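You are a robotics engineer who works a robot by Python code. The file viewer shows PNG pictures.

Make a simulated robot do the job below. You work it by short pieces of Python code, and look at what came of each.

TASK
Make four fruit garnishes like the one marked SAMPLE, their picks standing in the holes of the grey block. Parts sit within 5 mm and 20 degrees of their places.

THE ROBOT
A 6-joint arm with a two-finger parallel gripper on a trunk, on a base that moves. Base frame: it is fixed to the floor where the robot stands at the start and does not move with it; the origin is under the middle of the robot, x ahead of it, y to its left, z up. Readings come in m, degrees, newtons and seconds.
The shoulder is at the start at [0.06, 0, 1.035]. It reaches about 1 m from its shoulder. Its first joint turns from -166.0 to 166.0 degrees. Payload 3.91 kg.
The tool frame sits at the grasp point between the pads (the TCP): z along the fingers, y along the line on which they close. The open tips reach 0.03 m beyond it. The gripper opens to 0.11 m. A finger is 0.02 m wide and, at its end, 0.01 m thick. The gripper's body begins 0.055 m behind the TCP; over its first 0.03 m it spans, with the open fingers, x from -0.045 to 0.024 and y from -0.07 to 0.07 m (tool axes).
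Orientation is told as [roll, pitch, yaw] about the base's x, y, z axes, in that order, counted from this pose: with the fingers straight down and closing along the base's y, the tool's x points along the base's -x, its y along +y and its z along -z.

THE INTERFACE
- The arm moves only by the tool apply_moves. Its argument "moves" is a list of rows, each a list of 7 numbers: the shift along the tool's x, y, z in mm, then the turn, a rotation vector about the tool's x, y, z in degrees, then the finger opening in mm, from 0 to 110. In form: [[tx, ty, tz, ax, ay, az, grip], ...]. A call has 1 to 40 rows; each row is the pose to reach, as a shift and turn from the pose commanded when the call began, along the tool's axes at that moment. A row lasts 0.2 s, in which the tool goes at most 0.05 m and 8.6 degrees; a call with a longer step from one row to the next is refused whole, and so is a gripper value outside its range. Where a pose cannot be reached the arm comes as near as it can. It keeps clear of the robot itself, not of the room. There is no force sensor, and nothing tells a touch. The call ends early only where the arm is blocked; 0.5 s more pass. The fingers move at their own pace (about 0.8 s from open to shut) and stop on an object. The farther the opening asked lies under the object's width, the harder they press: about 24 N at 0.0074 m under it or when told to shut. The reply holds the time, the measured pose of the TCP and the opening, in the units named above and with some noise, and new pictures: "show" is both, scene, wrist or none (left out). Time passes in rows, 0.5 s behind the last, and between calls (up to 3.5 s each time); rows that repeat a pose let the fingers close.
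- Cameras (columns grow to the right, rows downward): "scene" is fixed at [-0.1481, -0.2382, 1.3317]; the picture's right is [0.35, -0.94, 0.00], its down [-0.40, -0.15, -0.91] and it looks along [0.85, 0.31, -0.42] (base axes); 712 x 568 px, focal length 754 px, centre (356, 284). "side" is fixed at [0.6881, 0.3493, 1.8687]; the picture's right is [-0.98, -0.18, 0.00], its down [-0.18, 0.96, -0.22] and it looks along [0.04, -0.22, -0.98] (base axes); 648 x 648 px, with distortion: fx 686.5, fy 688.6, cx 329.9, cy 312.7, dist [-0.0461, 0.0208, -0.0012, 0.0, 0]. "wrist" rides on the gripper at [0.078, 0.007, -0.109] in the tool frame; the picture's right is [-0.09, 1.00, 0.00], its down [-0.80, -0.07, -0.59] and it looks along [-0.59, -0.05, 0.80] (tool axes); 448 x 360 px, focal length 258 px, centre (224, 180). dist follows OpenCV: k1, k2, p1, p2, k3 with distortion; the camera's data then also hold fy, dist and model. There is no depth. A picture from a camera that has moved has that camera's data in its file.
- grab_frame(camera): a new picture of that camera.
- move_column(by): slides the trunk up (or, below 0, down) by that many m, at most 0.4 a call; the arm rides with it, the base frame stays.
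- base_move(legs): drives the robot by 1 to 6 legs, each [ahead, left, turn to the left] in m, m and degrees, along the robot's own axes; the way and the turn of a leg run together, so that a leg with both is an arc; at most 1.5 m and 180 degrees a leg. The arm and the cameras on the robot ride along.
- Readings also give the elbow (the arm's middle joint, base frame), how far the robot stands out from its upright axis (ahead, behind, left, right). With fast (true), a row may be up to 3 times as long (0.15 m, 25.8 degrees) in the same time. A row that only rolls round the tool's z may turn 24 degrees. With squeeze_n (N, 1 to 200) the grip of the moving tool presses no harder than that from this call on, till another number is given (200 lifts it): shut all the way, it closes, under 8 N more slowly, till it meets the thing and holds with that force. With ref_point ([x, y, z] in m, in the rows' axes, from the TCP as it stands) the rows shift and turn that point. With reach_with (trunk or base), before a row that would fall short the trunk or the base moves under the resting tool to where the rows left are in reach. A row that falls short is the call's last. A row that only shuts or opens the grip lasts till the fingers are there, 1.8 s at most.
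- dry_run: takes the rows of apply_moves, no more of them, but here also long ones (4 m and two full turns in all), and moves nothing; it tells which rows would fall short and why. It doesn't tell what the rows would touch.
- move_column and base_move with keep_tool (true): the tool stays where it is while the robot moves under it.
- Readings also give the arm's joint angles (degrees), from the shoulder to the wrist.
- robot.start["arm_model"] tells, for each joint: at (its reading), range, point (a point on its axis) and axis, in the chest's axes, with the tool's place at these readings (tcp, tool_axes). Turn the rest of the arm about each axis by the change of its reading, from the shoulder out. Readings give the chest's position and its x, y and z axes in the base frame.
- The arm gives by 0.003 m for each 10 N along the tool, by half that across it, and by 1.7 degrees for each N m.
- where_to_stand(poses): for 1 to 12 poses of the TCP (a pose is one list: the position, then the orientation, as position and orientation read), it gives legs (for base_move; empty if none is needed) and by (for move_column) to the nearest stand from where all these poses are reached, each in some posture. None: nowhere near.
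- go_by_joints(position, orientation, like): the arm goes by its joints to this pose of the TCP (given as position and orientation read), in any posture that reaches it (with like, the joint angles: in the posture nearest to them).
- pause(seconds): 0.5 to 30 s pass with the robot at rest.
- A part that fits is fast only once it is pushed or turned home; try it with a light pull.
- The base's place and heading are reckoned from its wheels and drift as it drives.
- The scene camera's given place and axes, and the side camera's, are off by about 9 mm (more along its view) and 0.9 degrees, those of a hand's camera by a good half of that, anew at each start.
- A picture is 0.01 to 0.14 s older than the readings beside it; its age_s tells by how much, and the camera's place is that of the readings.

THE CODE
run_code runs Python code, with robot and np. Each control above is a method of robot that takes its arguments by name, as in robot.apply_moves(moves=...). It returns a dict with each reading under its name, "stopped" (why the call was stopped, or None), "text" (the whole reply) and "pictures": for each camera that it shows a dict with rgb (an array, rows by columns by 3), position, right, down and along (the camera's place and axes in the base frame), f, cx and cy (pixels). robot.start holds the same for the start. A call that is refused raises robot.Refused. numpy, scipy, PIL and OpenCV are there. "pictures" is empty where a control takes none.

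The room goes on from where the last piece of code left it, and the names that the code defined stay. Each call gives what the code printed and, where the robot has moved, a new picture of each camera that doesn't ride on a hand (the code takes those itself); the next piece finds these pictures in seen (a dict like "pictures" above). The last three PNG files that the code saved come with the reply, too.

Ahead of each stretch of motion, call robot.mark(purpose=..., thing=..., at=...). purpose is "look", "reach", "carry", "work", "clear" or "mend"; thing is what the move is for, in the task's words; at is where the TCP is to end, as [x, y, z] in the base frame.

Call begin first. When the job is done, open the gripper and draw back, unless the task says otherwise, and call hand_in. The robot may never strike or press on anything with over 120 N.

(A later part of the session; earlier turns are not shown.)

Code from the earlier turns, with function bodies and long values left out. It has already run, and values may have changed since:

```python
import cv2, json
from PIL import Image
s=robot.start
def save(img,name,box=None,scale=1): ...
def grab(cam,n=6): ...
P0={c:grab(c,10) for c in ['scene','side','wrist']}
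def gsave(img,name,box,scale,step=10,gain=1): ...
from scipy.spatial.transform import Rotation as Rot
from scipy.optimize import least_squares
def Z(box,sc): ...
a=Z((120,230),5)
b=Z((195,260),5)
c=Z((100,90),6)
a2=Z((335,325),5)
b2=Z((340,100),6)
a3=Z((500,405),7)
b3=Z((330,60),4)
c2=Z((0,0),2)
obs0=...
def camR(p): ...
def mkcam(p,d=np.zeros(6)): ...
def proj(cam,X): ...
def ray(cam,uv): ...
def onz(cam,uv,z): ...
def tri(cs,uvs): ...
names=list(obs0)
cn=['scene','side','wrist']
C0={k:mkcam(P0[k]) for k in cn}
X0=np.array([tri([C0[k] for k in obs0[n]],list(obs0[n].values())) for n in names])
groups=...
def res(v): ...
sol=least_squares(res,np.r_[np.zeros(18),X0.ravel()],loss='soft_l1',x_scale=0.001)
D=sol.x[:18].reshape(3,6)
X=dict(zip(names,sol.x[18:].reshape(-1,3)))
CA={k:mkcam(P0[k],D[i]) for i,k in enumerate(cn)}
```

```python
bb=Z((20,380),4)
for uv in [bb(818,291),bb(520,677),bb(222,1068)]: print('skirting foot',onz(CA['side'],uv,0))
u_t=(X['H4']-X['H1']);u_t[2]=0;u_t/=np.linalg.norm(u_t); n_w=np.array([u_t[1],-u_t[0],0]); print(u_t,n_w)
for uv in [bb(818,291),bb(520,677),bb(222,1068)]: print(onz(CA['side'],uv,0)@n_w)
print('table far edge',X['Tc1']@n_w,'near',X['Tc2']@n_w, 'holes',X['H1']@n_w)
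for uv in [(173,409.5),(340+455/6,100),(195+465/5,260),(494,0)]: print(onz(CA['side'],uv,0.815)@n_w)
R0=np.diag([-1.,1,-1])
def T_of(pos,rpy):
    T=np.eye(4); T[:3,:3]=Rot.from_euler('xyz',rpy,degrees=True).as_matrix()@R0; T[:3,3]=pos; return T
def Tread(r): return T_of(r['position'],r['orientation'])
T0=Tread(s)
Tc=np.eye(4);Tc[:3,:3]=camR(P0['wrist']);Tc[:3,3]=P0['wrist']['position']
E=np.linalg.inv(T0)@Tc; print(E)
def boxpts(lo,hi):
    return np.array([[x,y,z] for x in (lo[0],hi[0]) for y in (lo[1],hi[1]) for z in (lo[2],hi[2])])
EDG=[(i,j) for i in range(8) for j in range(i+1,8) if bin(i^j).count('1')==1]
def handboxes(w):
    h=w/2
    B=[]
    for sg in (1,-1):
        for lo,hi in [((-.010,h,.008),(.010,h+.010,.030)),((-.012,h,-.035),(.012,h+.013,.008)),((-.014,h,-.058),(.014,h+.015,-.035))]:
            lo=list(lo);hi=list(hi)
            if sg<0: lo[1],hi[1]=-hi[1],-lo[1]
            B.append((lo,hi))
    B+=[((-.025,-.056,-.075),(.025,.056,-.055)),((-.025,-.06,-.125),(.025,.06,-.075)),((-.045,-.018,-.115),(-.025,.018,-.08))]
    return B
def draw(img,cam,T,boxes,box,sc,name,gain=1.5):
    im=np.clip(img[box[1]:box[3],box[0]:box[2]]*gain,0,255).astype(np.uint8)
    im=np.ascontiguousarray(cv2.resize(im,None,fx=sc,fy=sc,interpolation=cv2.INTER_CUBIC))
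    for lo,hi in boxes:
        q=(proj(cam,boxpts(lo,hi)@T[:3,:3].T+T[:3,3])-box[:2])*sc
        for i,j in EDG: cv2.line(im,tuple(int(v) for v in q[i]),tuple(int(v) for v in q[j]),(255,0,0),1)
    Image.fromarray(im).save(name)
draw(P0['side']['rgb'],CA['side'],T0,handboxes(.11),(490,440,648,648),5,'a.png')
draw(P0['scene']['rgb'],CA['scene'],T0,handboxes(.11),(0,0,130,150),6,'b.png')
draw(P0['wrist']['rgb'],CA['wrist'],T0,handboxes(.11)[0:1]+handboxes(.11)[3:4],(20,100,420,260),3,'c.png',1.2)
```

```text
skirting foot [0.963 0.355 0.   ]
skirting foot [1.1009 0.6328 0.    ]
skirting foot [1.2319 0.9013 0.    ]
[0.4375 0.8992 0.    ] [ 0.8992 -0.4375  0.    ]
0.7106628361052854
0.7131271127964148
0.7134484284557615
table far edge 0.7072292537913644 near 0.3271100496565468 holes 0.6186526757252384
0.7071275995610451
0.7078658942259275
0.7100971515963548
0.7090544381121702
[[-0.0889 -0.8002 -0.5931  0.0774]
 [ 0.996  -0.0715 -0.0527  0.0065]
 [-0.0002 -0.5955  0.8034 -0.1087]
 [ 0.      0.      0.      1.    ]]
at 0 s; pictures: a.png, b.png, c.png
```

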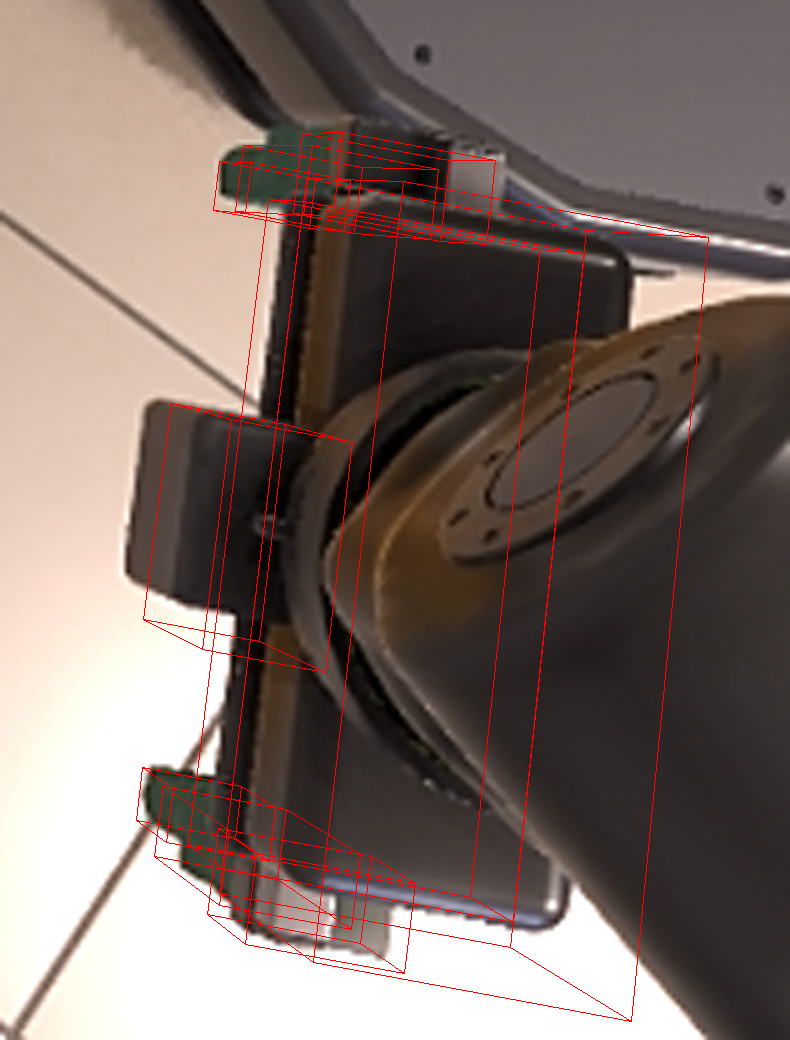

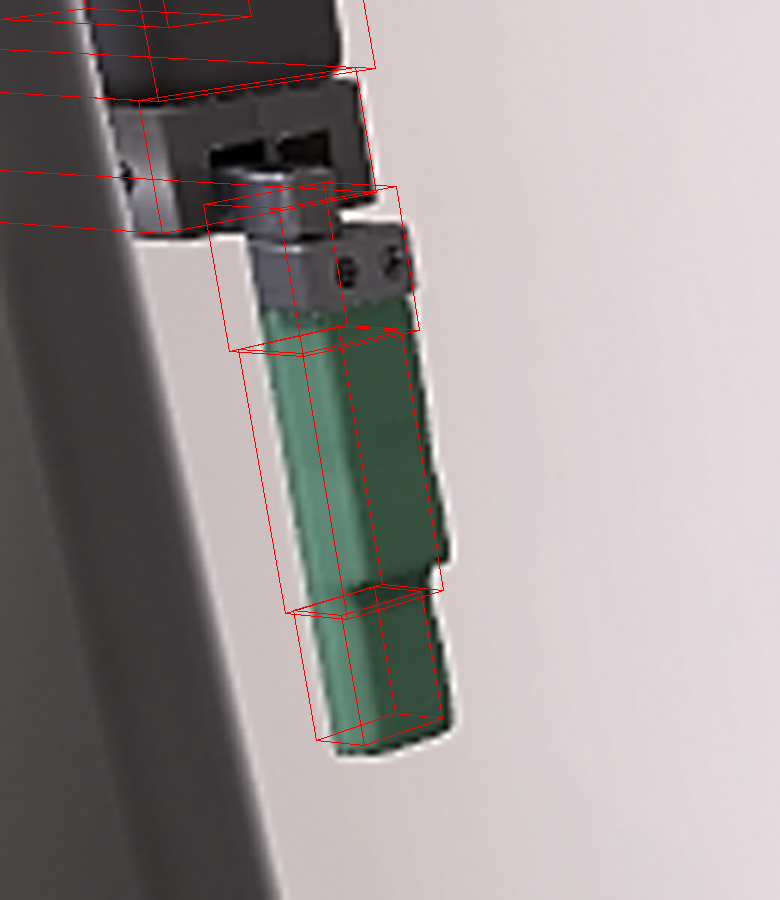

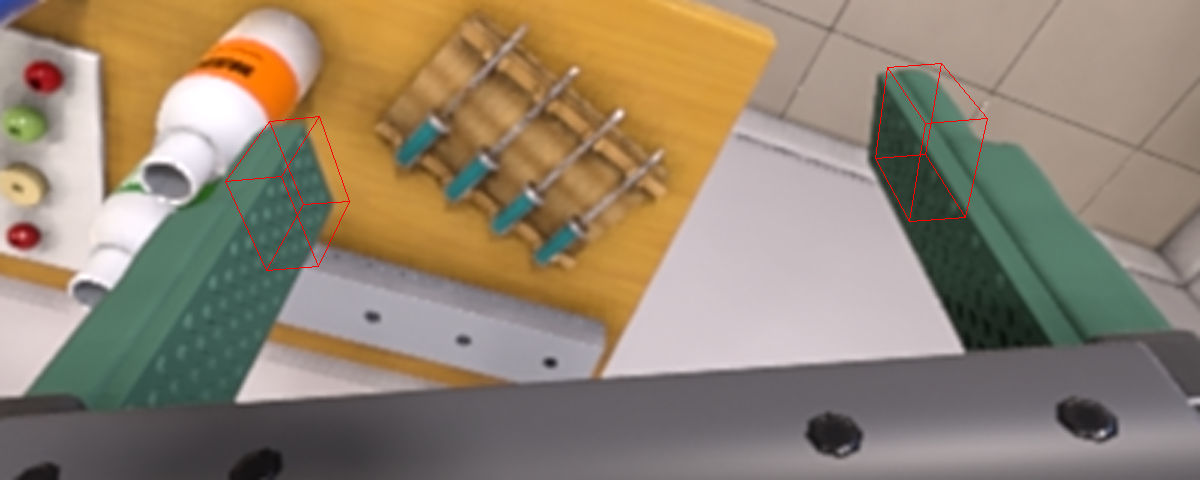

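```python
AM=s['arm_model']; JI=[0,1,3,4,5,6]
q_at=np.array(AM['at'])[JI]; JP=np.array(AM['point'])[JI]; JA=np.array(AM['axis'])[JI]; JA/=np.linalg.norm(JA,axis=1)[:,None]
JR=np.array(AM['range'])[JI]
Ttool0=np.eye(4); Ttool0[:3,:3]=np.array(AM['tool_axes']).T; Ttool0[:3,3]=AM['tcp']
U,_,Vt=np.linalg.svd(Ttool0[:3,:3]); Ttool0[:3,:3]=U@Vt
Tch=np.eye(4); Tch[:3,:3]=np.array(s['chest axes']).T; Tch[:3,3]=s['chest position']
def rotm(ax,th):
    K=np.array([[0,-ax[2],ax[1]],[ax[2],0,-ax[0]],[-ax[1],ax[0],0]]); return np.eye(3)+np.sin(th)*K+(1-np.cos(th))*K@K
def fk(q):
    T=Tch.copy(); ps=[];axs=[]
    for i in range(6):
        ps.append(T[:3,:3]@JP[i]+T[:3,3]); axs.append(T[:3,:3]@JA[i])
        Rm=rotm(JA[i],np.radians(q[i]-q_at[i])); M=np.eye(4); M[:3,:3]=Rm; M[:3,3]=JP[i]-Rm@JP[i]; T=T@M
    return T@Ttool0,np.array(ps),np.array(axs)
def ik(T,q0,it=40):
    q=np.array(q0,float)
    for _ in range(it):
        F,ps,axs=fk(q); e=np.r_[T[:3,3]-F[:3,3],0.25*Rot.from_matrix(T[:3,:3]@F[:3,:3].T).as_rotvec()]
        J=np.vstack([np.cross(axs,F[:3,3]-ps).T,0.25*axs.T])
        if np.linalg.norm(e)<2e-5: break
        dq=np.degrees(np.linalg.solve(J.T@J+1e-5*np.eye(6),J.T@e)); m=np.abs(dq).max()
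        q+=dq*min(1,15/m)
    return q,np.linalg.norm(e),np.linalg.svd(J,compute_uv=False)[-1]
def margin(q): return np.minimum(q-JR[:,0],JR[:,1]-q).min()
def az(d): return np.array([np.cos(np.radians(d)),np.sin(np.radians(d)),0])
def Rtool(azd,tilt,camup):
    h=az(azd); t=np.radians(tilt); z=np.sin(t)*h+np.cos(t)*np.array([0,0,-1.]); xu=np.cos(t)*h+np.sin(t)*np.array([0,0,1.])
    x=xu if camup else -xu
    return np.array([x,np.cross(z,x),z]).T
def mkT(R,p,ref=(0,0,0)):
    T=np.eye(4);T[:3,:3]=R;T[:3,3]=np.asarray(p)-R@np.asarray(ref);return T
def surf(lo,hi,h=0.006):
    g=[np.linspace(lo[i],hi[i],max(2,int(np.ceil((hi[i]-lo[i])/h))+1)) for i in range(3)]
    G=np.stack(np.meshgrid(*g,indexing='ij'),-1).reshape(-1,3)
    return G[((np.abs(G-lo)<1e-9)|(np.abs(G-hi)<1e-9)).any(1)]
BODY=np.vstack([surf(np.array(l),np.array(h),0.012) for l,h in [((-.025,-.058,-.075),(.025,.058,-.055)),((-.026,-.062,-.12),(.026,.062,-.075)),((-.048,-.02,-.115),(-.025,.02,-.072)),((.025,-.02,-.145),(.07,.03,-.115)),((.06,-.03,-.145),(.105,.044,-.093))]])
FING=np.vstack([surf(np.array(l),np.array(h),0.005) for l,h in [((-.010,0,.006),(.010,.010,.030)),((-.0105,0,-.04),(.0105,.014,.006)),((-.013,-.002,-.058),(.013,.016,-.04))]])
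def fingpts(w):
    F=FING+[0,w/2,0]; return np.vstack([F,F*[1,-1,1]])
def sd_cyl(P,c,r,z0,z1):
    dr=np.hypot(P[:,0]-c[0],P[:,1]-c[1])-r; dz=np.maximum(z0-P[:,2],P[:,2]-z1)
    return np.minimum(np.maximum(dr,dz),0)+np.hypot(np.maximum(dr,0),np.maximum(dz,0))
def sd_box(P,c,u,hs):
    v=np.array([-u[1],u[0],0]); d=np.abs(np.stack([(P-c)@u,(P-c)@v,P[:,2]-c[2]],1))-hs
    return np.minimum(d.max(1),0)+np.linalg.norm(np.maximum(d,0),axis=1)
OBS={}
for n in ['botG','botO','botB','botR','botY']:
    OBS[n]=(lambda c:lambda P:np.minimum(sd_cyl(P,c,.027,.8,.938),sd_cyl(P,c,.017,.8,.973)))(X[n].copy())
OBS['wall']=lambda P:0.722-P@n_w
OBS['sample']=lambda P:np.minimum(sd_cyl(P,X['Stip'],.018,.8,.937),sd_cyl(P,X['Stip'],.003,.8,.953))
OBS['table']=lambda P:P[:,2]-0.815
Hc=(X['H1']+X['H4'])/2
OBS['block']=lambda P:sd_box(P,np.array([Hc[0],Hc[1],.83]),u_t,np.array([.141,.031,.0157]))
def armpts(q):
    F,ps,axs=fk(q); out=[]
    wr=ps[3]+axs[3]*((ps[4]-ps[3])@axs[3])
    for a_,b_,r in [(ps[1],ps[2],.07),(ps[2],ps[3],.06),(ps[3],wr,.052),(wr,ps[4],.05),(ps[4],F[:3,3]-F[:3,2]*.145,.045)]:
        for t in np.linspace(0,1,10): out.append(np.r_[a_+(b_-a_)*t,r])
    return np.array(out)
def clear(T,w,q=None,skip=(),obs=None,fing=True):
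    P=(np.vstack([BODY,fingpts(w)]) if fing else BODY)@T[:3,:3].T+T[:3,3]
    A=armpts(q) if q is not None else None; best=(9,'')
    for n,f in (obs or OBS).items():
        if n in skip: continue
        d=f(P).min()
        if d<best[0]: best=(d,n)
        if A is not None:
            d=(f(A[:,:3])-A[:,3]).min()
            if d<best[0]: best=(d,n+'/arm')
    return round(best[0]*1000,1),best[1]
def interpT(Ta,Tb,n):
    rv=Rot.from_matrix(Tb[:3,:3]@Ta[:3,:3].T).as_rotvec()
    return [mkT(Rot.from_rotvec(rv*t).as_matrix()@Ta[:3,:3],Ta[:3,3]*(1-t)+Tb[:3,3]*t) for t in np.linspace(0,1,n+1)[1:]]
e_p=np.mean([X[f'end{i}']-X[f'tip{i}'] for i in range(1,5)],0); print(np.linalg.norm(e_p)); e_p[2]=0; e_p/=np.linalg.norm(e_p); azp=np.degrees(np.arctan2(e_p[1],e_p[0])); print(azp)
rng=np.random.default_rng(0)
def allik(T,n=14):
    S=[]
    for i in range(n):
        q0=np.array([-20,50,70,rng.uniform(-160,160),rng.uniform(-100,100),rng.uniform(-170,170)])
        q,e,sv=ik(T,q0,60); q[[3,5]]=(q[[3,5]]+180)%360-180
        if e<1e-4 and margin(q)>0 and not any(np.abs(q-x[0]).max()<1 for x in S): S.append((q,sv))
    return S
for gam in (30,40):
    T=mkT(Rtool(azp,gam,False),X['col2']+e_p*0.013,(0,0,.026))
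    print('pickup',gam,[(np.round(q).tolist(),round(sv,3),clear(T,.026,q)) for q,sv in allik(T)])
    for hn in ('H1','H4'):
        for h in (-80,-60,-40,-20,0,20,40,60):
            T=mkT(Rtool(h,90-gam,True),X[hn]+[0,0,.014],(0,0,.026))
            print(hn,h,[(np.round(q).astype(int).tolist(),round(sv,3),clear(T,.012,q,skip=['block','table'])) for q,sv in allik(T,8)])
```

```text
0.12779374098113275
-49.51962282682913
pickup 30 [([-30.0, 61.0, 58.0, 145.0, -60.0, -84.0], np.float64(0.122), (np.float64(14.1), 'table')), ([-39.0, 63.0, 68.0, -37.0, 55.0, 112.0], np.float64(0.096), (np.float64(14.1), 'table'))]
H1 -80 [([-22, 75, 34, 122, -90, 113], np.float64(0.107), (np.float64(47.3), 'botG')), ([-28, 78, 47, -56, 86, -52], np.float64(0.097), (np.float64(45.5), 'botO/arm'))]
H1 -60 [([-27, 70, 67, -70, 67, -48], np.float64(0.102), (np.float64(19.6), 'botG')), ([-23, 68, 52, 114, -70, 113], np.float64(0.123), (np.float64(19.6), 'botG'))]
H1 -40 [([-23, 64, 83, -94, 51, -39], np.float64(0.085), (np.float64(-22.7), 'botO/arm')), ([-22, 62, 65, 101, -52, 116], np.float64(0.1), (np.float64(-6.9), 'botG'))]
H1 -20 [([-20, 58, 76, 80, -35, 125], np.float64(0.064), (np.float64(-53.7), 'botO/arm')), ([-15, 60, 92, -129, 39, -25], np.float64(0.075), (np.float64(-53.7), 'botO/arm'))]
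H1 0 [([-18, 57, 85, 39, -25, 153], np.float64(0.046), (np.float64(-29.6), 'botO/arm'))]
H1 20 [([1, 57, 83, 133, 26, 33], np.float64(0.045), (np.float64(-23.9), 'botG/arm')), ([-11, 58, 92, -15, -31, -172], np.float64(0.069), (np.float64(-23.9), 'botG/arm'))]
H1 40 [([4, 58, 75, 96, 37, 57], np.float64(0.069), (np.float64(-25.1), 'botG')), ([-1, 61, 91, -57, -41, -153], np.float64(0.076), (np.float64(-25.1), 'botG'))]
H1 60 [([7, 65, 81, -90, -53, -140], np.float64(0.088), (np.float64(-0.8), 'botG')), ([6, 62, 64, 76, 54, 65], np.float64(0.105), (np.float64(-0.8), 'botG'))]
H4 -80 []
H4 -60 []
H4 -40 [([-32, 81, 21, 118, -69, 92], np.float64(0.086), (np.float64(91.3), 'wall')), ([-36, 84, 33, -67, 66, -71], np.float64(0.07), (np.float64(91.3), 'wall'))]
H4 -20 [([-32, 75, 56, -87, 43, -61], np.float64(0.068), (np.float64(76.0), 'botO/arm')), ([-30, 72, 40, 111, -45, 93], np.float64(0.087), (np.float64(93.3), 'wall'))]
H4 0 [([-26, 68, 51, 101, -23, 92], np.float64(0.046), (np.float64(78.8), 'botO/arm')), ([-24, 70, 66, -122, 25, -43], np.float64(0.049), (np.float64(1.4), 'botO/arm'))]
H4 20 [([-16, 67, 58, 143, 5, 35], np.float64(0.007), (np.float64(32.1), 'botO/arm')), ([-23, 66, 55, 69, -3, 113], np.float64(0.003), (np.float64(33.8), 'botO/arm'))]
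H4 40 [([-18, 70, 66, -54, -23, -140], np.float64(0.048), (np.float64(-34.3), 'botO/arm')), ([-16, 67, 51, 80, 21, 88], np.float64(0.042), (np.float64(23.6), 'botG/arm'))]
H4 60 [([-10, 74, 57, -91, -42, -120], np.float64(0.067), (np.float64(-45.1), 'botG/arm')), ([-12, 72, 41, 70, 43, 87], np.float64(0.084), (np.float64(37.9), 'botG/arm'))]
pickup 40 [([-33.0, 63.0, 57.0, 134.0, -63.0, -75.0], np.float64(0.123), (np.float64(13.1), 'table')), ([-41.0, 65.0, 70.0, -49.0, 58.0, 122.0], np.float64(0.097), (np.float64(13.1), 'table'))]
H1 -80 [([-27, 74, 48, -48, 81, -55], np.float64(0.097), (np.float64(39.5), 'botG')), ([-20, 72, 37, 131, -85, 110], np.float64(0.108), (np.float64(39.5), 'botG'))]
H1 -60 [([-26, 67, 67, -60, 61, -56], np.float64(0.097), (np.float64(17.0), 'botG')), ([-20, 65, 52, 124, -66, 106], np.float64(0.12), (np.float64(17.0), 'botG'))]
H1 -40 [([-23, 61, 81, -81, 44, -51], np.float64(0.072), (np.float64(-17.9), 'botO/arm')), ([-19, 59, 64, 116, -47, 102], np.float64(0.096), (np.float64(-7.6), 'botG'))]
H1 -20 [([-16, 55, 73, 104, -28, 99], np.float64(0.056), (np.float64(-26.1), 'botO/arm')), ([-15, 58, 90, -114, 29, -39], np.float64(0.053), (np.float64(-31.5), 'botO/arm'))]
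H1 0 [([-12, 54, 78, 86, -9, 101], np.float64(0.017), (np.float64(-35.7), 'botG/arm'))]
H1 20 [([-11, 56, 90, -24, -17, -163], np.float64(0.04), (np.float64(-28.8), 'botG/arm')), ([-5, 54, 77, 90, 12, 80], np.float64(0.022), (np.float64(-28.8), 'botG/arm'))]
H1 40 [([-1, 58, 89, -72, -31, -138], np.float64(0.055), (np.float64(-26.0), 'botG')), ([-1, 56, 72, 74, 30, 81], np.float64(0.061), (np.float64(-26.0), 'botG'))]
H1 60 [([6, 62, 79, -103, -46, -128], np.float64(0.076), (np.float64(-1.5), 'botG')), ([2, 60, 63, 63, 49, 78], np.float64(0.101), (np.float64(-1.5), 'botG'))]
H4 -80 []
H4 -60 []
H4 -40 [([-35, 82, 30, -55, 65, -81], np.float64(0.066), (np.float64(90.3), 'wall')), ([-29, 79, 20, 130, -68, 84], np.float64(0.082), (np.float64(90.3), 'wall'))]
H4 -20 [([-32, 74, 51, -67, 41, -80], np.float64(0.064), (np.float64(90.9), 'botO/arm')), ([-27, 71, 38, 128, -45, 77], np.float64(0.091), (np.float64(92.2), 'wall'))]
H4 0 [([-22, 67, 48, 134, -24, 59], np.float64(0.055), (np.float64(83.3), 'botO/arm')), ([-27, 69, 63, -86, 20, -76], np.float64(0.033), (np.float64(34.6), 'botO/arm'))]
H4 20 []
H4 40 [([-16, 69, 63, -92, -18, -105], np.float64(0.031), (np.float64(-12.4), 'botO/arm')), ([-20, 67, 49, 45, 22, 124], np.float64(0.051), (np.float64(52.1), 'botG/arm'))]
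H4 60 [([-15, 71, 39, 52, 44, 104], np.float64(0.089), (np.float64(45.8), 'wall')), ([-10, 73, 52, -112, -40, -100], np.float64(0.062), (np.float64(-21.6), 'botG/arm'))]
at 0 s; pictures: none, as the robot has not moved
```

```python
from math import comb
ST=dict(T=T_of(s['position'],[0,0,0]),w=110.,q=q_at.copy(),last=s)
LOG=[]
def bez(C,t):
    C=np.array(C,float);n=len(C)-1; t=np.asarray(t)[:,None]
    return sum(comb(n,i)*t**i*(1-t)**(n-i)*C[i] for i in range(n+1))
def sstep(t,a,b):
    x=np.clip((t-a)/(b-a),0,1); return x*x*(3-2*x)
def timed(Ts,ws,pmax=.042,amax=7.8,ramp=2.0,ease=(True,True),slow=None):
    P=np.array([T[:3,3] for T in Ts]); Rr=Rot.from_matrix(np.array([T[:3,:3] for T in Ts]))
    dp=np.linalg.norm(np.diff(P,axis=0),axis=1); da=np.degrees((Rr[:-1].inv()*Rr[1:]).magnitude())
    pm=pmax if slow is None else np.minimum(pmax,slow[1:])
    S=np.r_[0,np.cumsum(((dp/pm)**4+(da/amax)**4)**.25+1e-9)]
    n=max(1,int(np.ceil(S[-1])))
    while True:
        k=np.arange(n)+.5; v=np.ones(n)
        if ease[0]: v=np.minimum(v,(k+.15)/ramp)
        if ease[1]: v=np.minimum(v,(n-k)/ramp)
        if v.sum()>=S[-1]: break
        n+=1
    ss=np.cumsum(v)/v.sum()*S[-1]; idx=np.interp(ss,S,np.arange(len(S))); out=[];wo=[]
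    for f in idx:
        i=min(int(f),len(Ts)-2); fr=f-i
        rv=(Rr[i+1]*Rr[i].inv()).as_rotvec()
        out.append(mkT(Rot.from_rotvec(rv*fr).as_matrix()@Ts[i][:3,:3],P[i]*(1-fr)+P[i+1]*fr)); wo.append(ws[i]*(1-fr)+ws[i+1]*fr)
    return out,wo
def curve(Ta,Tb,via=(),ref=(0,0,.025),rw=(0,1),wa=None,wb=None,ww=(0,.7),Rfun=None,N=200):
    ref=np.array(ref,float); t=np.linspace(0,1,N)
    P=bez([Ta[:3,3]+Ta[:3,:3]@ref]+list(via)+[Tb[:3,3]+Tb[:3,:3]@ref],t)
    rv=Rot.from_matrix(Tb[:3,:3]@Ta[:3,:3].T).as_rotvec(); f=np.clip((t-rw[0])/(rw[1]-rw[0]),0,1)
    if rw!=(0,1): f=0.5*f+0.5*sstep(t,*rw)
    Ts=[mkT(Rfun(x) if Rfun else Rot.from_rotvec(rv*x).as_matrix()@Ta[:3,:3],p,ref) for x,p in zip(f,P)]
    wa=ST['w'] if wa is None else wa; wb=wa if wb is None else wb
    return Ts,list(wa+(wb-wa)*sstep(t,*ww))
def check(Ts,ws,q0=None,skip=(),extra=None,verbose=True,obs=None):
    q=ST['q'].copy() if q0 is None else q0.copy(); worst=(999,'');mm=999;sv0=9;dq=0;eb=(999,'')
    for k,(T,w) in enumerate(zip(Ts,ws)):
        qn,e,sv=ik(T,q); dq=max(dq,np.abs(qn-q).max()); q=qn
        if e>1e-3: mm=-99
        mm=min(mm,margin(q)); sv0=min(sv0,sv); c=clear(T,w/1000,q,skip,obs)
        if c[0]<worst[0]: worst=(float(c[0]),c[1],k)
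        if extra is not None:
            P=extra@T[:3,:3].T+T[:3,3]
            for n,f in (obs or OBS).items():
                if n in skip: continue
                d=f(P).min()*1000
                if d<eb[0]: eb=(round(float(d),1),n,k)
    if verbose: print('rows',len(Ts),'clear',worst,'held',eb,'jmargin %.0f sv %.3f dq %.1f'%(mm,sv0,dq),'qend',np.round(q))
    return dict(q=q,clear=worst,held=eb,jm=mm,sv=sv0,dq=dq)
def rows_of(Ts,ws):
    Ti=np.linalg.inv(ST['T']); rows=[]
    for T,w in zip(Ts,ws):
        M=Ti@T; rows.append([float(v) for v in np.r_[M[:3,3]*1000,np.degrees(Rot.from_matrix(M[:3,:3]).as_rotvec()),np.clip(w,0,110)]])
    return rows
def perr(Ta,Tb): return (Ta[:3,3]-Tb[:3,3])*1000,np.degrees(Rot.from_matrix(Ta[:3,:3]@Tb[:3,:3].T).as_rotvec())
def run(Ts,ws,**kw):
    assert len(Ts)<=40,len(Ts)
    r=robot.apply_moves(moves=rows_of(Ts,ws),**kw)
    ST['T']=Ts[-1].copy(); ST['w']=ws[-1]; ST['q']=np.array(r['joint angles'])[JI]; ST['last']=r
    Tch[:3,3]=r['chest position']
    dp,da=perr(Tread(r),ST['T']); LOG.append((ST['T'].copy(),{k:v for k,v in r.items() if k!='pictures'}))
    print('t',r['time'],'pos',r['position'],'w',r['width'],'err mm',np.round(dp,1),'deg',np.round(da,2),'chest z',r['chest position'][2],'stopped',r['stopped'])
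    if r['stopped']: print(r['text']); raise RuntimeError('stopped')
    return r
def mark(purpose,thing,T): robot.mark(purpose=purpose,thing=thing,at=[float(v) for v in T[:3,3]])
GAM=35; Rpk=Rtool(azp,GAM,False); ZU=np.array([0,0,1.])
def pickT(col,e=None):
    e=e_p if e is None else e
    return mkT(Rtool(np.degrees(np.arctan2(e[1],e[0])),GAM,False),col+e*0.010-ZU*0.006,(.01,0,.03))
Tg=pickT(X['col1']); Th=Tg.copy(); Th[:3,3]+=-Tg[:3,2]*0.02+ZU*0.03
tipof=lambda T:T[:3,3]+T[:3,2]*.025
Ts,ws=timed(*curve(ST['T'],Th,via=[tipof(Th)+ZU*.12-e_p*.05],wb=28,rw=(0,.85)))
check(Ts,ws); print(clear(Tg,.028))
print(robot.dry_run(moves=rows_of(Ts+[Tg],ws+[28]))['text'])
```

```text
rows 12 clear (51.1, 'botO', 11) held (999, '') jmargin 26 sv 0.099 dq 9.4 qend [-41.  55.  78. -43.  57. 118.]
(np.float64(16.2), 'table')
every row is in reach
at 0 s; pictures: scene, side
```

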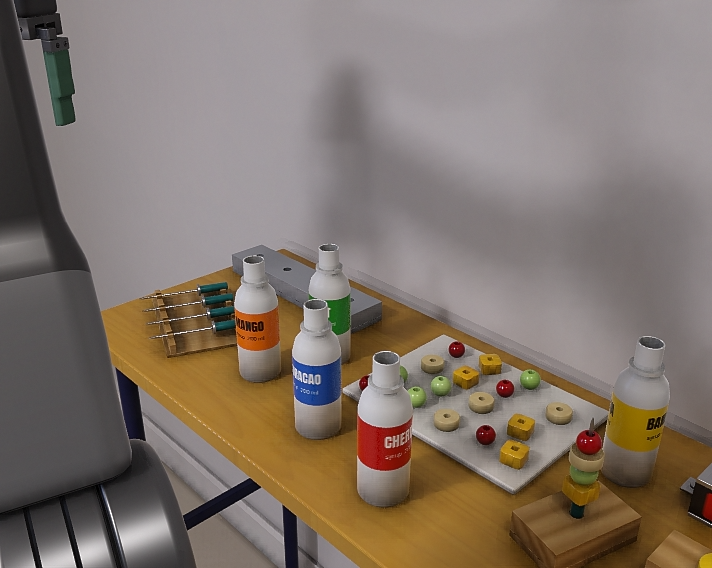

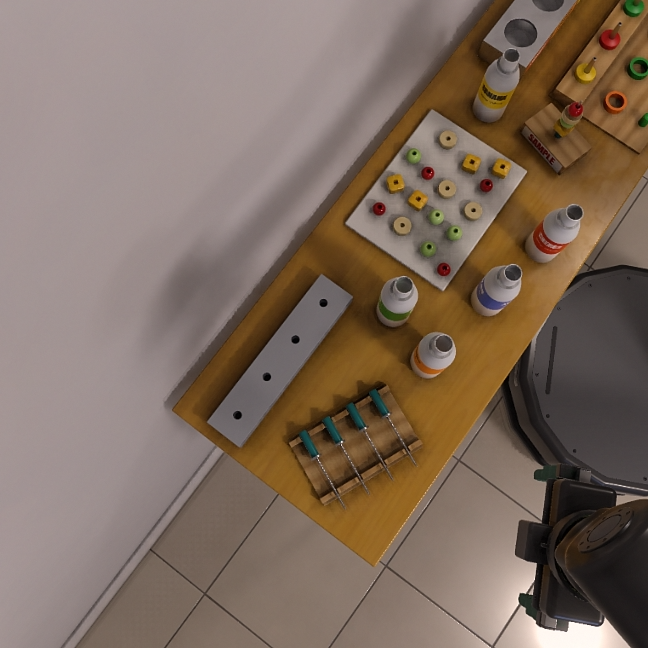

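```python
def pick_in_hand(Tg,col,e):
    Ti=np.linalg.inv(Tg); c=Ti[:3,:3]@col+Ti[:3,3]; a=Ti[:3,:3]@e; c[1]=0; a[1]=0; a/=np.linalg.norm(a); return c,a
def rollfun(Ra,Rb,sign):
    # swing of the tool's z plus a roll about it, in a chosen sense
    za,zb=Ra[:,2],Rb[:,2]; ax=np.cross(za,zb); ang=np.arctan2(np.linalg.norm(ax),za@zb); ax/=np.linalg.norm(ax)
    Rs=rotm(ax,ang)@Ra; M=Rs.T@Rb; ph=np.arctan2(M[1,0],M[0,0])
    if ph*sign<0: ph+=sign*2*np.pi
    return lambda x: rotm(ax,ang*x)@Ra@rotm(np.array([0,0,1.]),ph*x)
HAZ={1:-68,2:-50,3:-35,4:-22}
for i in range(1,5):
    Tg=pickT(X[f'col{i}']); c_,a_=pick_in_hand(Tg,X[f'col{i}'],e_p); endp=c_+a_*.0413
    held=np.array([c_+a_*t for t in np.linspace(-.087,.042,20)])
    Tp=mkT(Rtool(HAZ[i],90-GAM,True),X[f'H{i}']+ZU*.025,endp)
    Ts,ws=timed(*curve(Tg,Tp,via=[X[f'col{i}']+ZU*.13,X[f'H{i}']+ZU*.13-az(HAZ[i])*.03],ref=c_,rw=(.12,.92),wa=11,Rfun=rollfun(Tg[:3,:3],Tp[:3,:3],-1)))
    qg=ik(Tg,[-41,55,78,-43,57,118])[0]
    check(Ts,ws,qg,extra=held,skip=['table'])
    Tin=mkT(Tp[:3,:3],X[f'H{i}']-ZU*.013,endp); print('  in',clear(Tin,.026,ik(Tin,check(Ts,ws,qg,verbose=False)['q'])[0],skip=['block']),clear(Tin,.026,fing=False))
```

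```text
rows 25 clear (36.2, 'botG', 24) held (21.5, 'botO', 11) jmargin 40 sv 0.094 dq 9.4 qend [-28.  68.  60. -58.  73. -55.]
  in (np.float64(29.0), 'botG') (np.float64(29.0), 'botG')
rows 27 clear (39.7, 'block', 26) held (24.1, 'block', 26) jmargin 49 sv 0.094 dq 8.6 qend [-30.  67.  62. -66.  62. -60.]
  in (np.float64(32.4), 'table') (np.float64(44.2), 'block')
rows 28 clear (39.8, 'block', 27) held (24.2, 'block', 27) jmargin 49 sv 0.082 dq 8.4 qend [-32.  69.  59. -71.  53. -66.]
  in (np.float64(32.5), 'table') (np.float64(57.3), 'block')
rows 30 clear (39.8, 'block', 29) held (24.2, 'block', 29) jmargin 41 sv 0.069 dq 8.1 qend [-33.  71.  53. -73.  45. -74.]
  in (np.float64(32.5), 'table') (np.float64(59.9), 'table')
at 0 s; pictures: none, as the robot has not moved
```

```python
Tg=pickT(X['col1']); Th=Tg.copy(); Th[:3,3]+=-Tg[:3,2]*0.02+ZU*0.03
Ts,ws=timed(*curve(ST['T'],Th,via=[tipof(Th)+ZU*.12-e_p*.05],wb=28,rw=(0,.85)))
mark('reach','pick',Tg)
r=run(Ts,ws); print(r['text'])
V={}
def snap(name,cams=('wrist','scene','side'),n=6):
    V[name]={c:grab(c,n if c=='wrist' else 3) for c in cams}; V[name]['T']=Tread(ST['last']); V[name]['Tc']=ST['T'].copy(); V[name]['w']=ST['last']['width']; V[name]['chest']=np.array(ST['last']['chest position']); V[name]['q']=ST['q'].copy()
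    return V[name]
v=snap('p1h')
for c_ in cn: print(c_,v[c_]['position'],v[c_]['along'])
Tc=np.eye(4);Tc[:3,:3]=camR(v['wrist']);Tc[:3,3]=v['wrist']['position']; print(np.linalg.inv(v['T'])@Tc)
gsave(v['wrist']['rgb'],'a.png',(0,0,448,260),3,step=20)
```

```text
t 3.6 pos [0.6072, 0.2579, 0.9103] w 0.0279 err mm [-0.2 -1.5  2.4] deg [0.17 0.26 0.16] chest z 1.0345 stopped None
time: 3.6
position: [0.6072, 0.2579, 0.9103]
orientation: [-0.1, -34.7, -49.3]
width: 0.0279
joint angles: [-40.9, 54.3, 0.0, 78.1, -43.1, 56.4, 117.7]
elbow: [0.306, 0.2078, 1.3266]
joints allow a turn about the tool's z of: [50.0, -290.0]
trunk travel left (down, up): [-0.45, 0.09]
robot x, y, heading: [-0.0026, 0.0017, 0.2]
stands out: [0.643, 0.28, 0.417, 0.28]
chest position: [0.0035, 0.0023, 1.0345]
chest axes: [[1.0, 0.0, -0.0012], [0.0, 1.0, -0.0013], [0.0012, 0.0013, 1.0]]
scene [-0.1481 -0.2382  1.3317] [ 0.8494  0.3133 -0.4246]
side [0.6881 0.3493 1.8687] [ 0.0405 -0.2154 -0.9757]
wrist [0.5317 0.3581 0.9553] [ 0.5741 -0.7522 -0.3235]
[[-0.0889 -0.8007 -0.5925  0.0773]
 [ 0.996  -0.0707 -0.0538  0.0079]
 [ 0.0012 -0.5949  0.8038 -0.1083]
 [ 0.      0.      0.      1.    ]]
at 4 s; pictures: scene, side, a.png
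```

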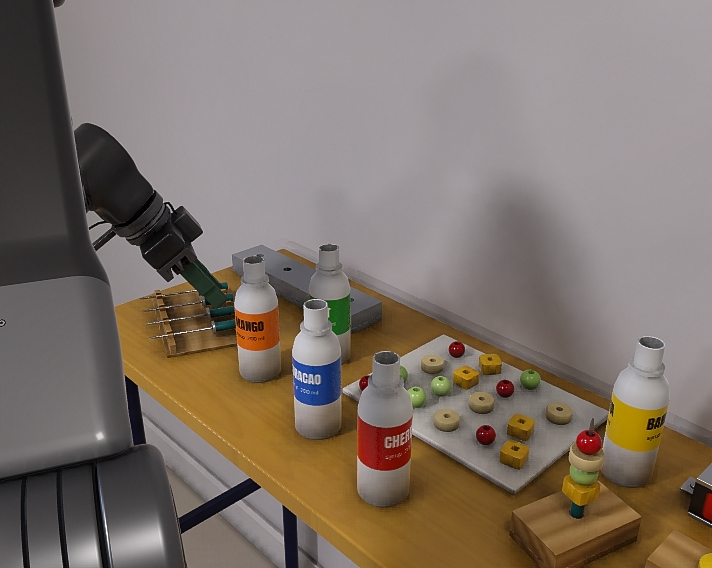

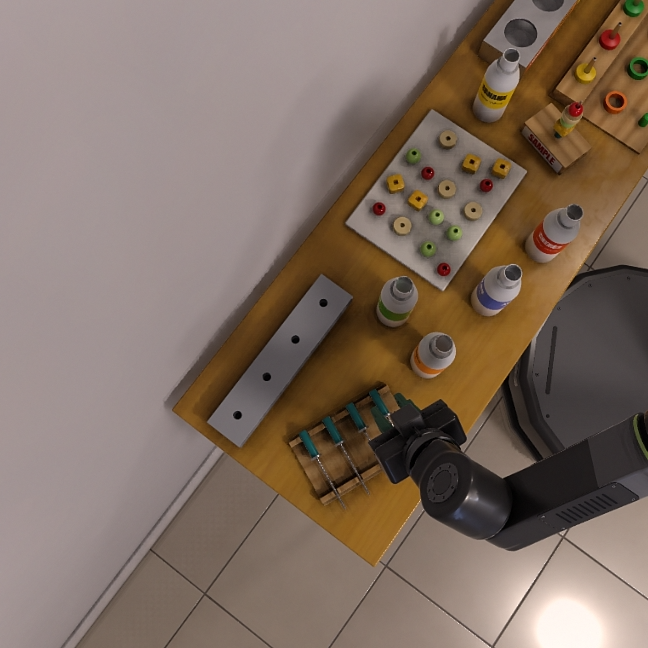

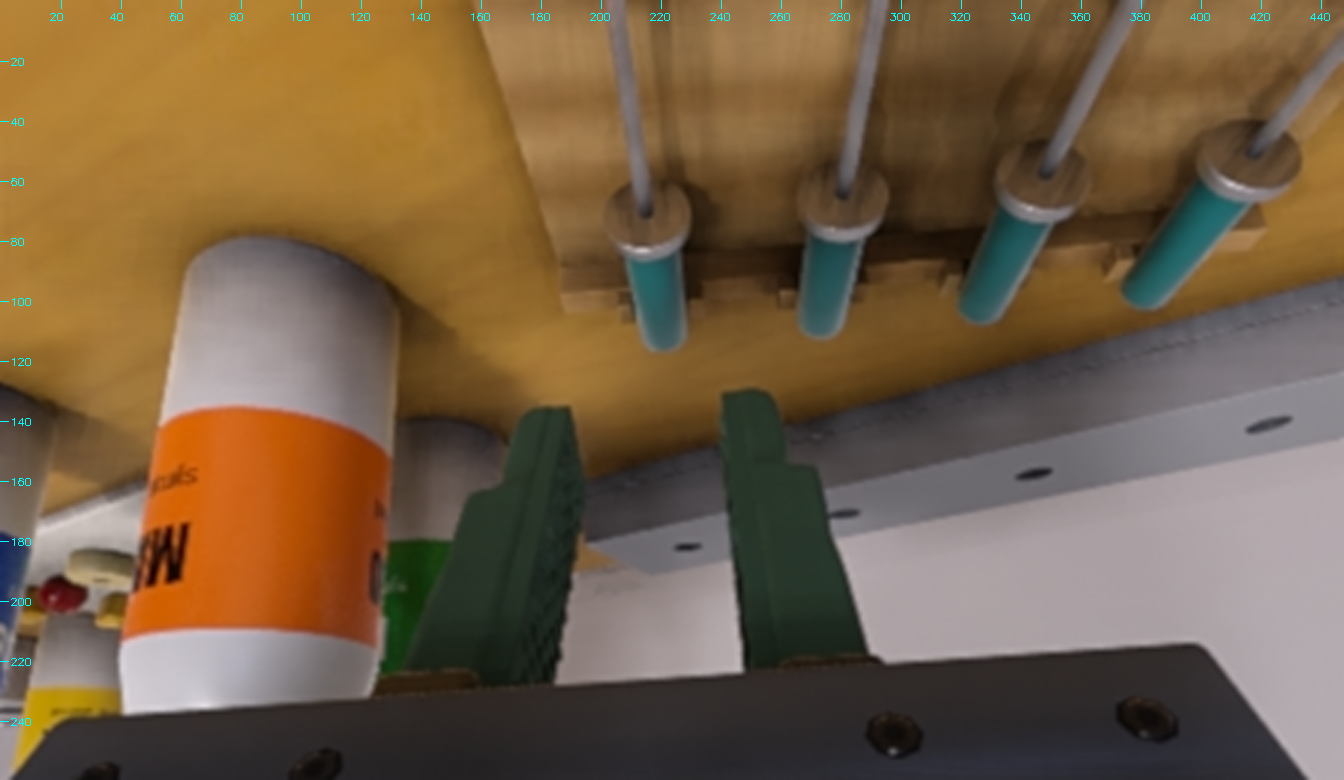

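```python
gsave(v['wrist']['rgb'],'a.png',(160,40,320,200),7,gain=1.3)
gsave(v['wrist']['rgb'],'b.png',(300,25,448,175),7,gain=1.3)
gsave(v['scene']['rgb'],'c.png',(70,170,260,350),6,gain=1.8)
```

```text
at 4 s; pictures: a.png, b.png, c.png
```

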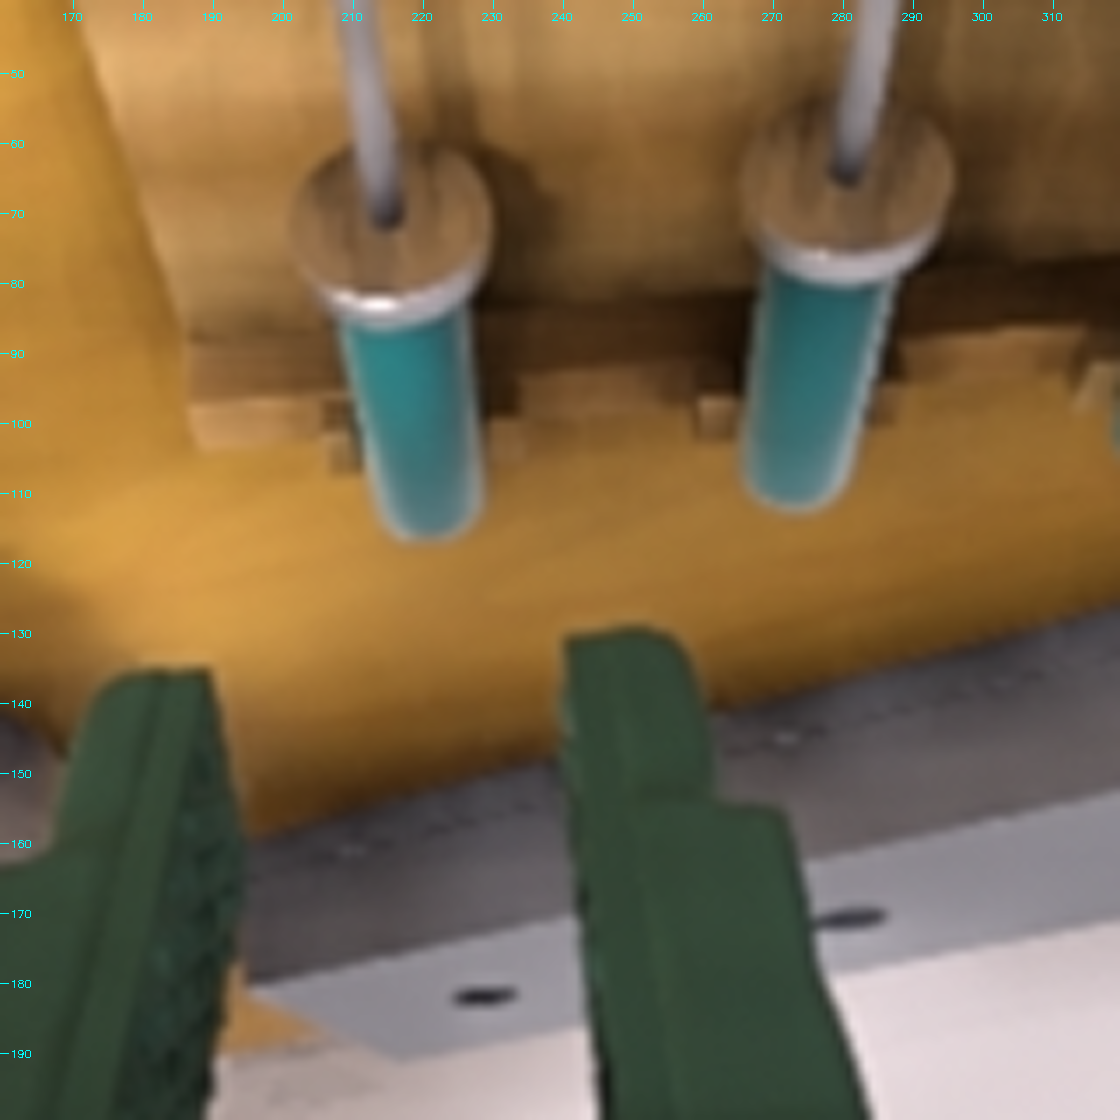

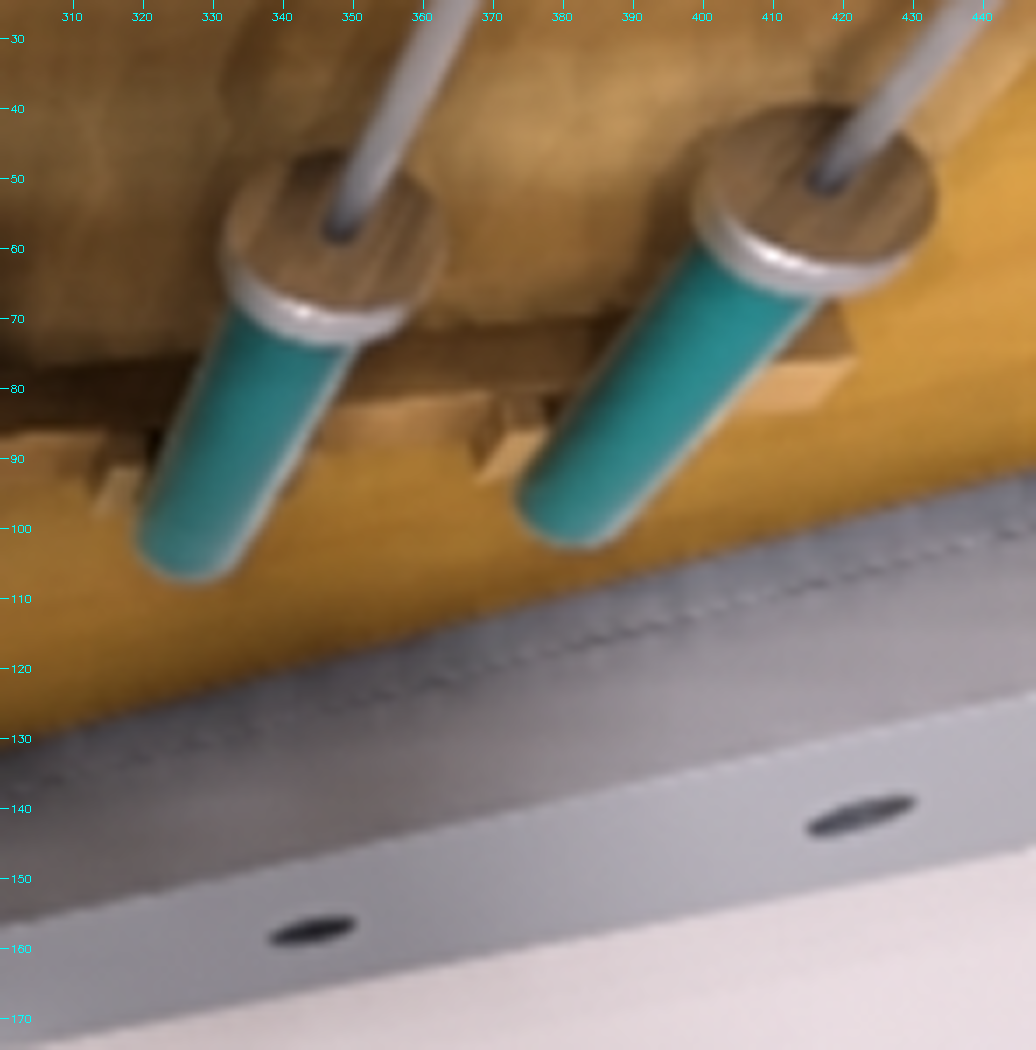

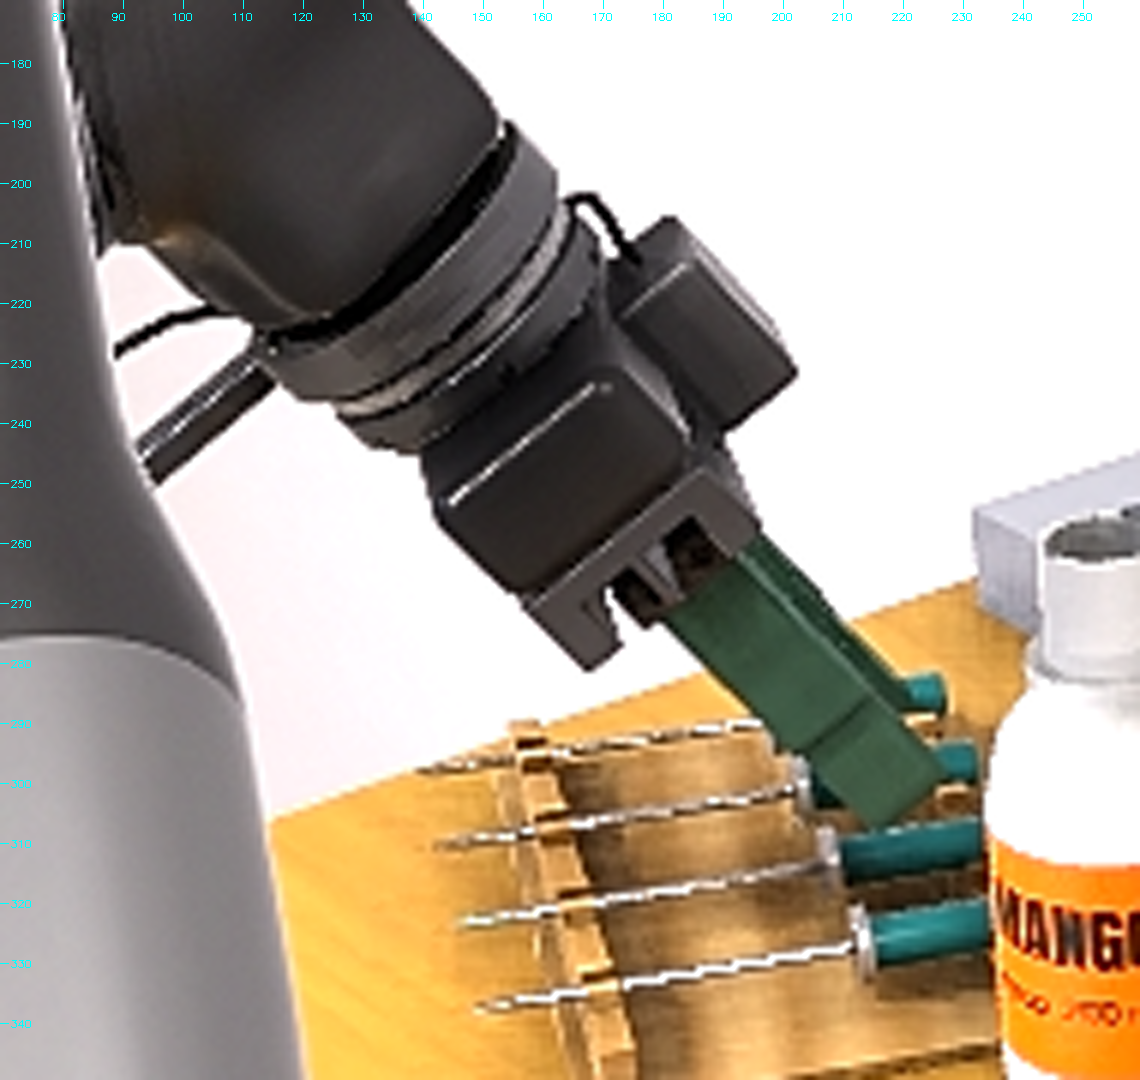

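```python
from scipy.sparse import lil_matrix
def Tcam_of(p):
    T=np.eye(4);T[:3,:3]=camR(p);T[:3,3]=p['position'];return T
En=np.eye(4); En[:3,:3]=Rot.from_matrix([E[:3,:3],(np.linalg.inv(v['T'])@Tcam_of(v['wrist']))[:3,:3]]).mean().as_matrix(); En[:3,3]=[.078,.007,-.109]
V['start']={**P0,'T':T0,'Tc':T_of(s['position'],[0,0,0]),'w':.1098}
def Tv(name): return Tcam_of(V[name]['wrist'])@np.linalg.inv(En)
def dT(d):
    M=np.eye(4);M[:3,:3]=Rot.from_rotvec(d[3:6]).as_matrix();M[:3,3]=d[:3];return M
def wcam(T,d,f=258.5):
    M=T@En@dT(d); return dict(R=M[:3,:3],t=M[:3,3],fx=f,fy=f,cx=224.,cy=180.,dist=None)
# observations: (camera, view, point, offset, uv, sigma); point 'TOOL' = offset in the tool frame
OB=[]
for n in obs0:
    for k,uv in obs0[n].items(): OB.append((k,'start',n,np.zeros(3),np.array(uv),1.0 if (n.startswith('bot') or n.startswith('tip')) else .5))
a=Z((160,40),7); b=Z((300,25),7); c=Z((20,100),3); sc1=Z((70,170),6); sc0=Z((0,0),6)
def addw(view,n,uv,off=(0,0,0),sg=.35,cam='wrist'): OB.append((cam,view,n,np.array(off,float),np.array(uv,float),sg))
for n,uv in [('col1',a(388,217)),('col2',a(847,173)),('col3',b(340,229)),('col4',b(826,180))]: addw('p1h',n,uv,-e_p*.0015,.5)
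for n,uv in [('H1',a(485,997)),('H2',a(850,918)),('H3',b(313,931)),('H4',b(861,816))]: addw('p1h',n,uv,sg=.25)
addw('p1h','end1',a(430,541),ZU*.0057,.7); addw('p1h','end2',a(793,512),ZU*.0057,.7)
addw('p1h','B1',a(400,1060),sg=.8)
addw('p1h','TOOL',a(210,668),(.01,-.01395,.03),.5); addw('p1h','TOOL',a(565,635),(.01,.01395,.03),.5); addw('p1h','TOOL',a(246,850),(-.01,-.01395,.03),1.5)
addw('start','TOOL',c(303,120),(.01,-.0549,.03),.6); addw('start','TOOL',c(878,75),(.01,.0549,.03),.6); addw('start','TOOL',c(335,205),(-.01,-.0549,.03),1); addw('start','TOOL',c(870,160),(-.01,.0549,.03),1)
addw('p1h','TOOL',sc1(872,828),(.01,-.022,.03),1,'scene'); addw('p1h','TOOL',sc1(948,777),(-.01,-.022,.03),1,'scene')
addw('start','TOOL',sc0(337,753),(.01,-.0549,.03),1,'scene'); addw('start','TOOL',sc0(455,724),(-.01,-.063,.03),1,'scene')
DV={}
def BA(sp=.0005,sa=.1,show=1.2):
    global D,CA
    pn=sorted({o[2] for o in OB if o[2]!='TOOL'}); vn=sorted({o[1] for o in OB if o[0]=='wrist' or o[2]=='TOOL'})
    pi={n:i for i,n in enumerate(pn)}; vi={n:i for i,n in enumerate(vn)}; TV=[Tv(n) for n in vn]
    G={}
    for j,o in enumerate(OB): G.setdefault((o[0],o[1] if (o[0]=='wrist' or o[2]=='TOOL') else None,o[2]=='TOOL'),[]).append(j)
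    G={k:(js,np.array([pi.get(OB[j][2],0) for j in js]),np.array([OB[j][3] for j in js]),np.array([OB[j][4] for j in js]),np.array([OB[j][5] for j in js])) for k,js in G.items()}
    gi=[[pi[n] for n in g if n in pi] for g in groups]; nv=len(vn)
    def res(x,raw=False):
        d=x[:18].reshape(3,6); dv=x[18:18+6*nv].reshape(-1,6); XX=x[18+6*nv:].reshape(-1,3)
        Tt=[TV[i]@dT(dv[i]) for i in range(nv)]; fc={'scene':mkcam(P0['scene'],d[0]),'side':mkcam(P0['side'],d[1])}
        R_=np.zeros((len(OB),2)); S_=np.ones(len(OB))
        for (cam,view,tool),(js,ii,off,uv,sg) in G.items():
            C=wcam(Tt[vi[view]],d[2]) if cam=='wrist' else fc[cam]
            Pw=off@Tt[vi[view]][:3,:3].T+Tt[vi[view]][:3,3] if tool else XX[ii]+off
            R_[js]=proj(C,Pw)-uv; S_[js]=sg
        if raw: return R_
        r=[(R_/S_[:,None]).ravel()]
        for i,sf in enumerate([1,1,.55]): r+=[d[i,:3]/(sf*np.array([.004,.004,.008])),d[i,3:]/(sf*np.radians(.6))]
        r+=[(dv[:,:3]/sp).ravel(),(dv[:,3:]/np.radians(sa)).ravel()]
        for g in gi: r.append((XX[g,2]-XX[g,2].mean())/.0003)
        Hs=XX[[pi['H%d'%i] for i in range(1,5)]]; r.append((np.diff(Hs,2,axis=0)/.0001).ravel())
        return np.concatenate(r)
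    x0=np.r_[D.ravel(),np.concatenate([DV.get(n,np.zeros(6)) for n in vn]),np.concatenate([X[n] for n in pn])]
    so=least_squares(res,x0,loss='soft_l1',f_scale=2,x_scale=.001,max_nfev=30)
    D=so.x[:18].reshape(3,6)
    for n in vn: DV[n]=so.x[18+6*vi[n]:24+6*vi[n]]
    for n in pn: X[n]=so.x[18+6*nv+3*pi[n]:][:3].copy()
    CA={'scene':mkcam(P0['scene'],D[0]),'side':mkcam(P0['side'],D[1])}
    print('cost',round(so.cost,1),'n',len(so.fun)-len(x0)); print(np.c_[D[:,:3]*1000,np.degrees(D[:,3:])].round(2))
    for n in vn: print(' ',n,np.round(DV[n][:3]*1000,2),np.round(np.degrees(DV[n][3:]),2))
    for o,rr in zip(OB,res(so.x,True)):
        if np.abs(rr).max()>show: print('  res',o[0],o[1],o[2],rr.round(1))
def Tt(name): return Tv(name)@dT(DV.get(name,np.zeros(6)))
def WC(name): return wcam(Tt(name),D[2])
BA()
for n in ['H1','H2','H3','H4','col1','col2','col3','col4','end1','end2','tip1','tip2']: print(n,X[n])
for n in ['start','p1h']: print(n,'cam-derived vs cmd',*perr(Tv(n),V[n]['Tc']),'read vs cmd',*perr(V[n]['T'],V[n]['Tc']))
```

```text
cost 50.1 n 174
[[-0.7  -5.03 -0.75 -0.94 -0.34 -0.33]
 [ 2.33 -0.87  7.83  0.18  0.2  -0.15]
 [ 4.25 -1.36  4.4  -0.26 -0.02  0.14]]
  p1h [ 0.34  0.07 -0.24] [-0.02  0.05 -0.  ]
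  start [-0.22 -0.36  0.05] [ 0.02 -0.07  0.04]
  res wrist start tip4 [ 1.4 -0.1]
  res wrist start botG [0.6 1.5]
  res wrist p1h TOOL [-1.3 -0.1]
  res wrist p1h TOOL [1.2 2.3]
  res wrist start TOOL [-1.3  1.7]
  res scene p1h TOOL [-0.2 -1.8]
H1 [0.7383 0.1055 0.8474]
H2 [0.7687 0.1685 0.8474]
H3 [0.7992 0.2315 0.8474]
H4 [0.8297 0.2945 0.8475]
col1 [0.6149 0.2534 0.8386]
col2 [0.6451 0.2795 0.8387]
col3 [0.6753 0.3057 0.8386]
col4 [0.7054 0.3318 0.8385]
end1 [0.6415 0.2217 0.8387]
end2 [0.6717 0.2475 0.8387]
tip1 [0.5581 0.3183 0.838 ]
tip2 [0.5886 0.3445 0.838 ]
start cam-derived vs cmd [ 0.6548 -0.4163 -0.2962] [-0.0614  0.0763  0.0004] read vs cmd [0. 0. 0.] [-0.1     0.1     0.0001]
p1h cam-derived vs cmd [ 1.0428 -1.7169  2.1261] [0.1719 0.2968 0.1401] read vs cmd [-0.2123 -1.5411  2.374 ] [0.1744 0.2575 0.1625]
at 4 s; pictures: none, as the robot has not moved
```

```python
e_p=np.mean([X[f'end{i}']-X[f'tip{i}'] for i in range(1,5)],0); e_p[2]=0; e_p/=np.linalg.norm(e_p); azp=np.degrees(np.arctan2(e_p[1],e_p[0])); print(azp)
def comp(Tdes,view):
    # command that takes the tool from its measured pose to Tdes
    Tm=Tt(view); Tc=V[view]['Tc']; T=np.eye(4)
    T[:3,:3]=(Tc[:3,:3]@Tm[:3,:3].T)@Tdes[:3,:3]; T[:3,3]=Tdes[:3,3]+Tc[:3,3]-Tm[:3,3]; return T
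Tg=pickT(X['col1']); Tgc=comp(Tg,'p1h')
Ts,ws=timed(*curve(ST['T'],Tgc,via=[tipof(Tgc)+ZU*.02]),pmax=.018)
mark('reach','pick',Tg)
r=run(Ts+[Tgc],ws+[0],squeeze_n=14)
v=snap('p1g'); print('vs wanted',*perr(Tv('p1g'),Tg),'vs cmd',*perr(Tv('p1g'),ST['T']))
gsave(v['wrist']['rgb'],'a.png',(130,0,330,230),5,gain=1.3)
gsave(v['scene']['rgb'],'b.png',(120,240,260,370),7,gain=1.5)
```

```text
-49.323833806149274
t 6.7 pos [0.6146, 0.2526, 0.8629] w 0.0111 err mm [-0.1 -1.4  2.1] deg [-0.16 -0.01 -0.02] chest z 1.0345 stopped None
vs wanted [-0.7858 -1.0008 -0.962 ] [-0.228  -0.3537  0.0108] vs cmd [ 0.037  -2.3606  1.1671] [-0.0057 -0.0356  0.1664]
at 7 s; pictures: scene, side, a.png, b.png
```

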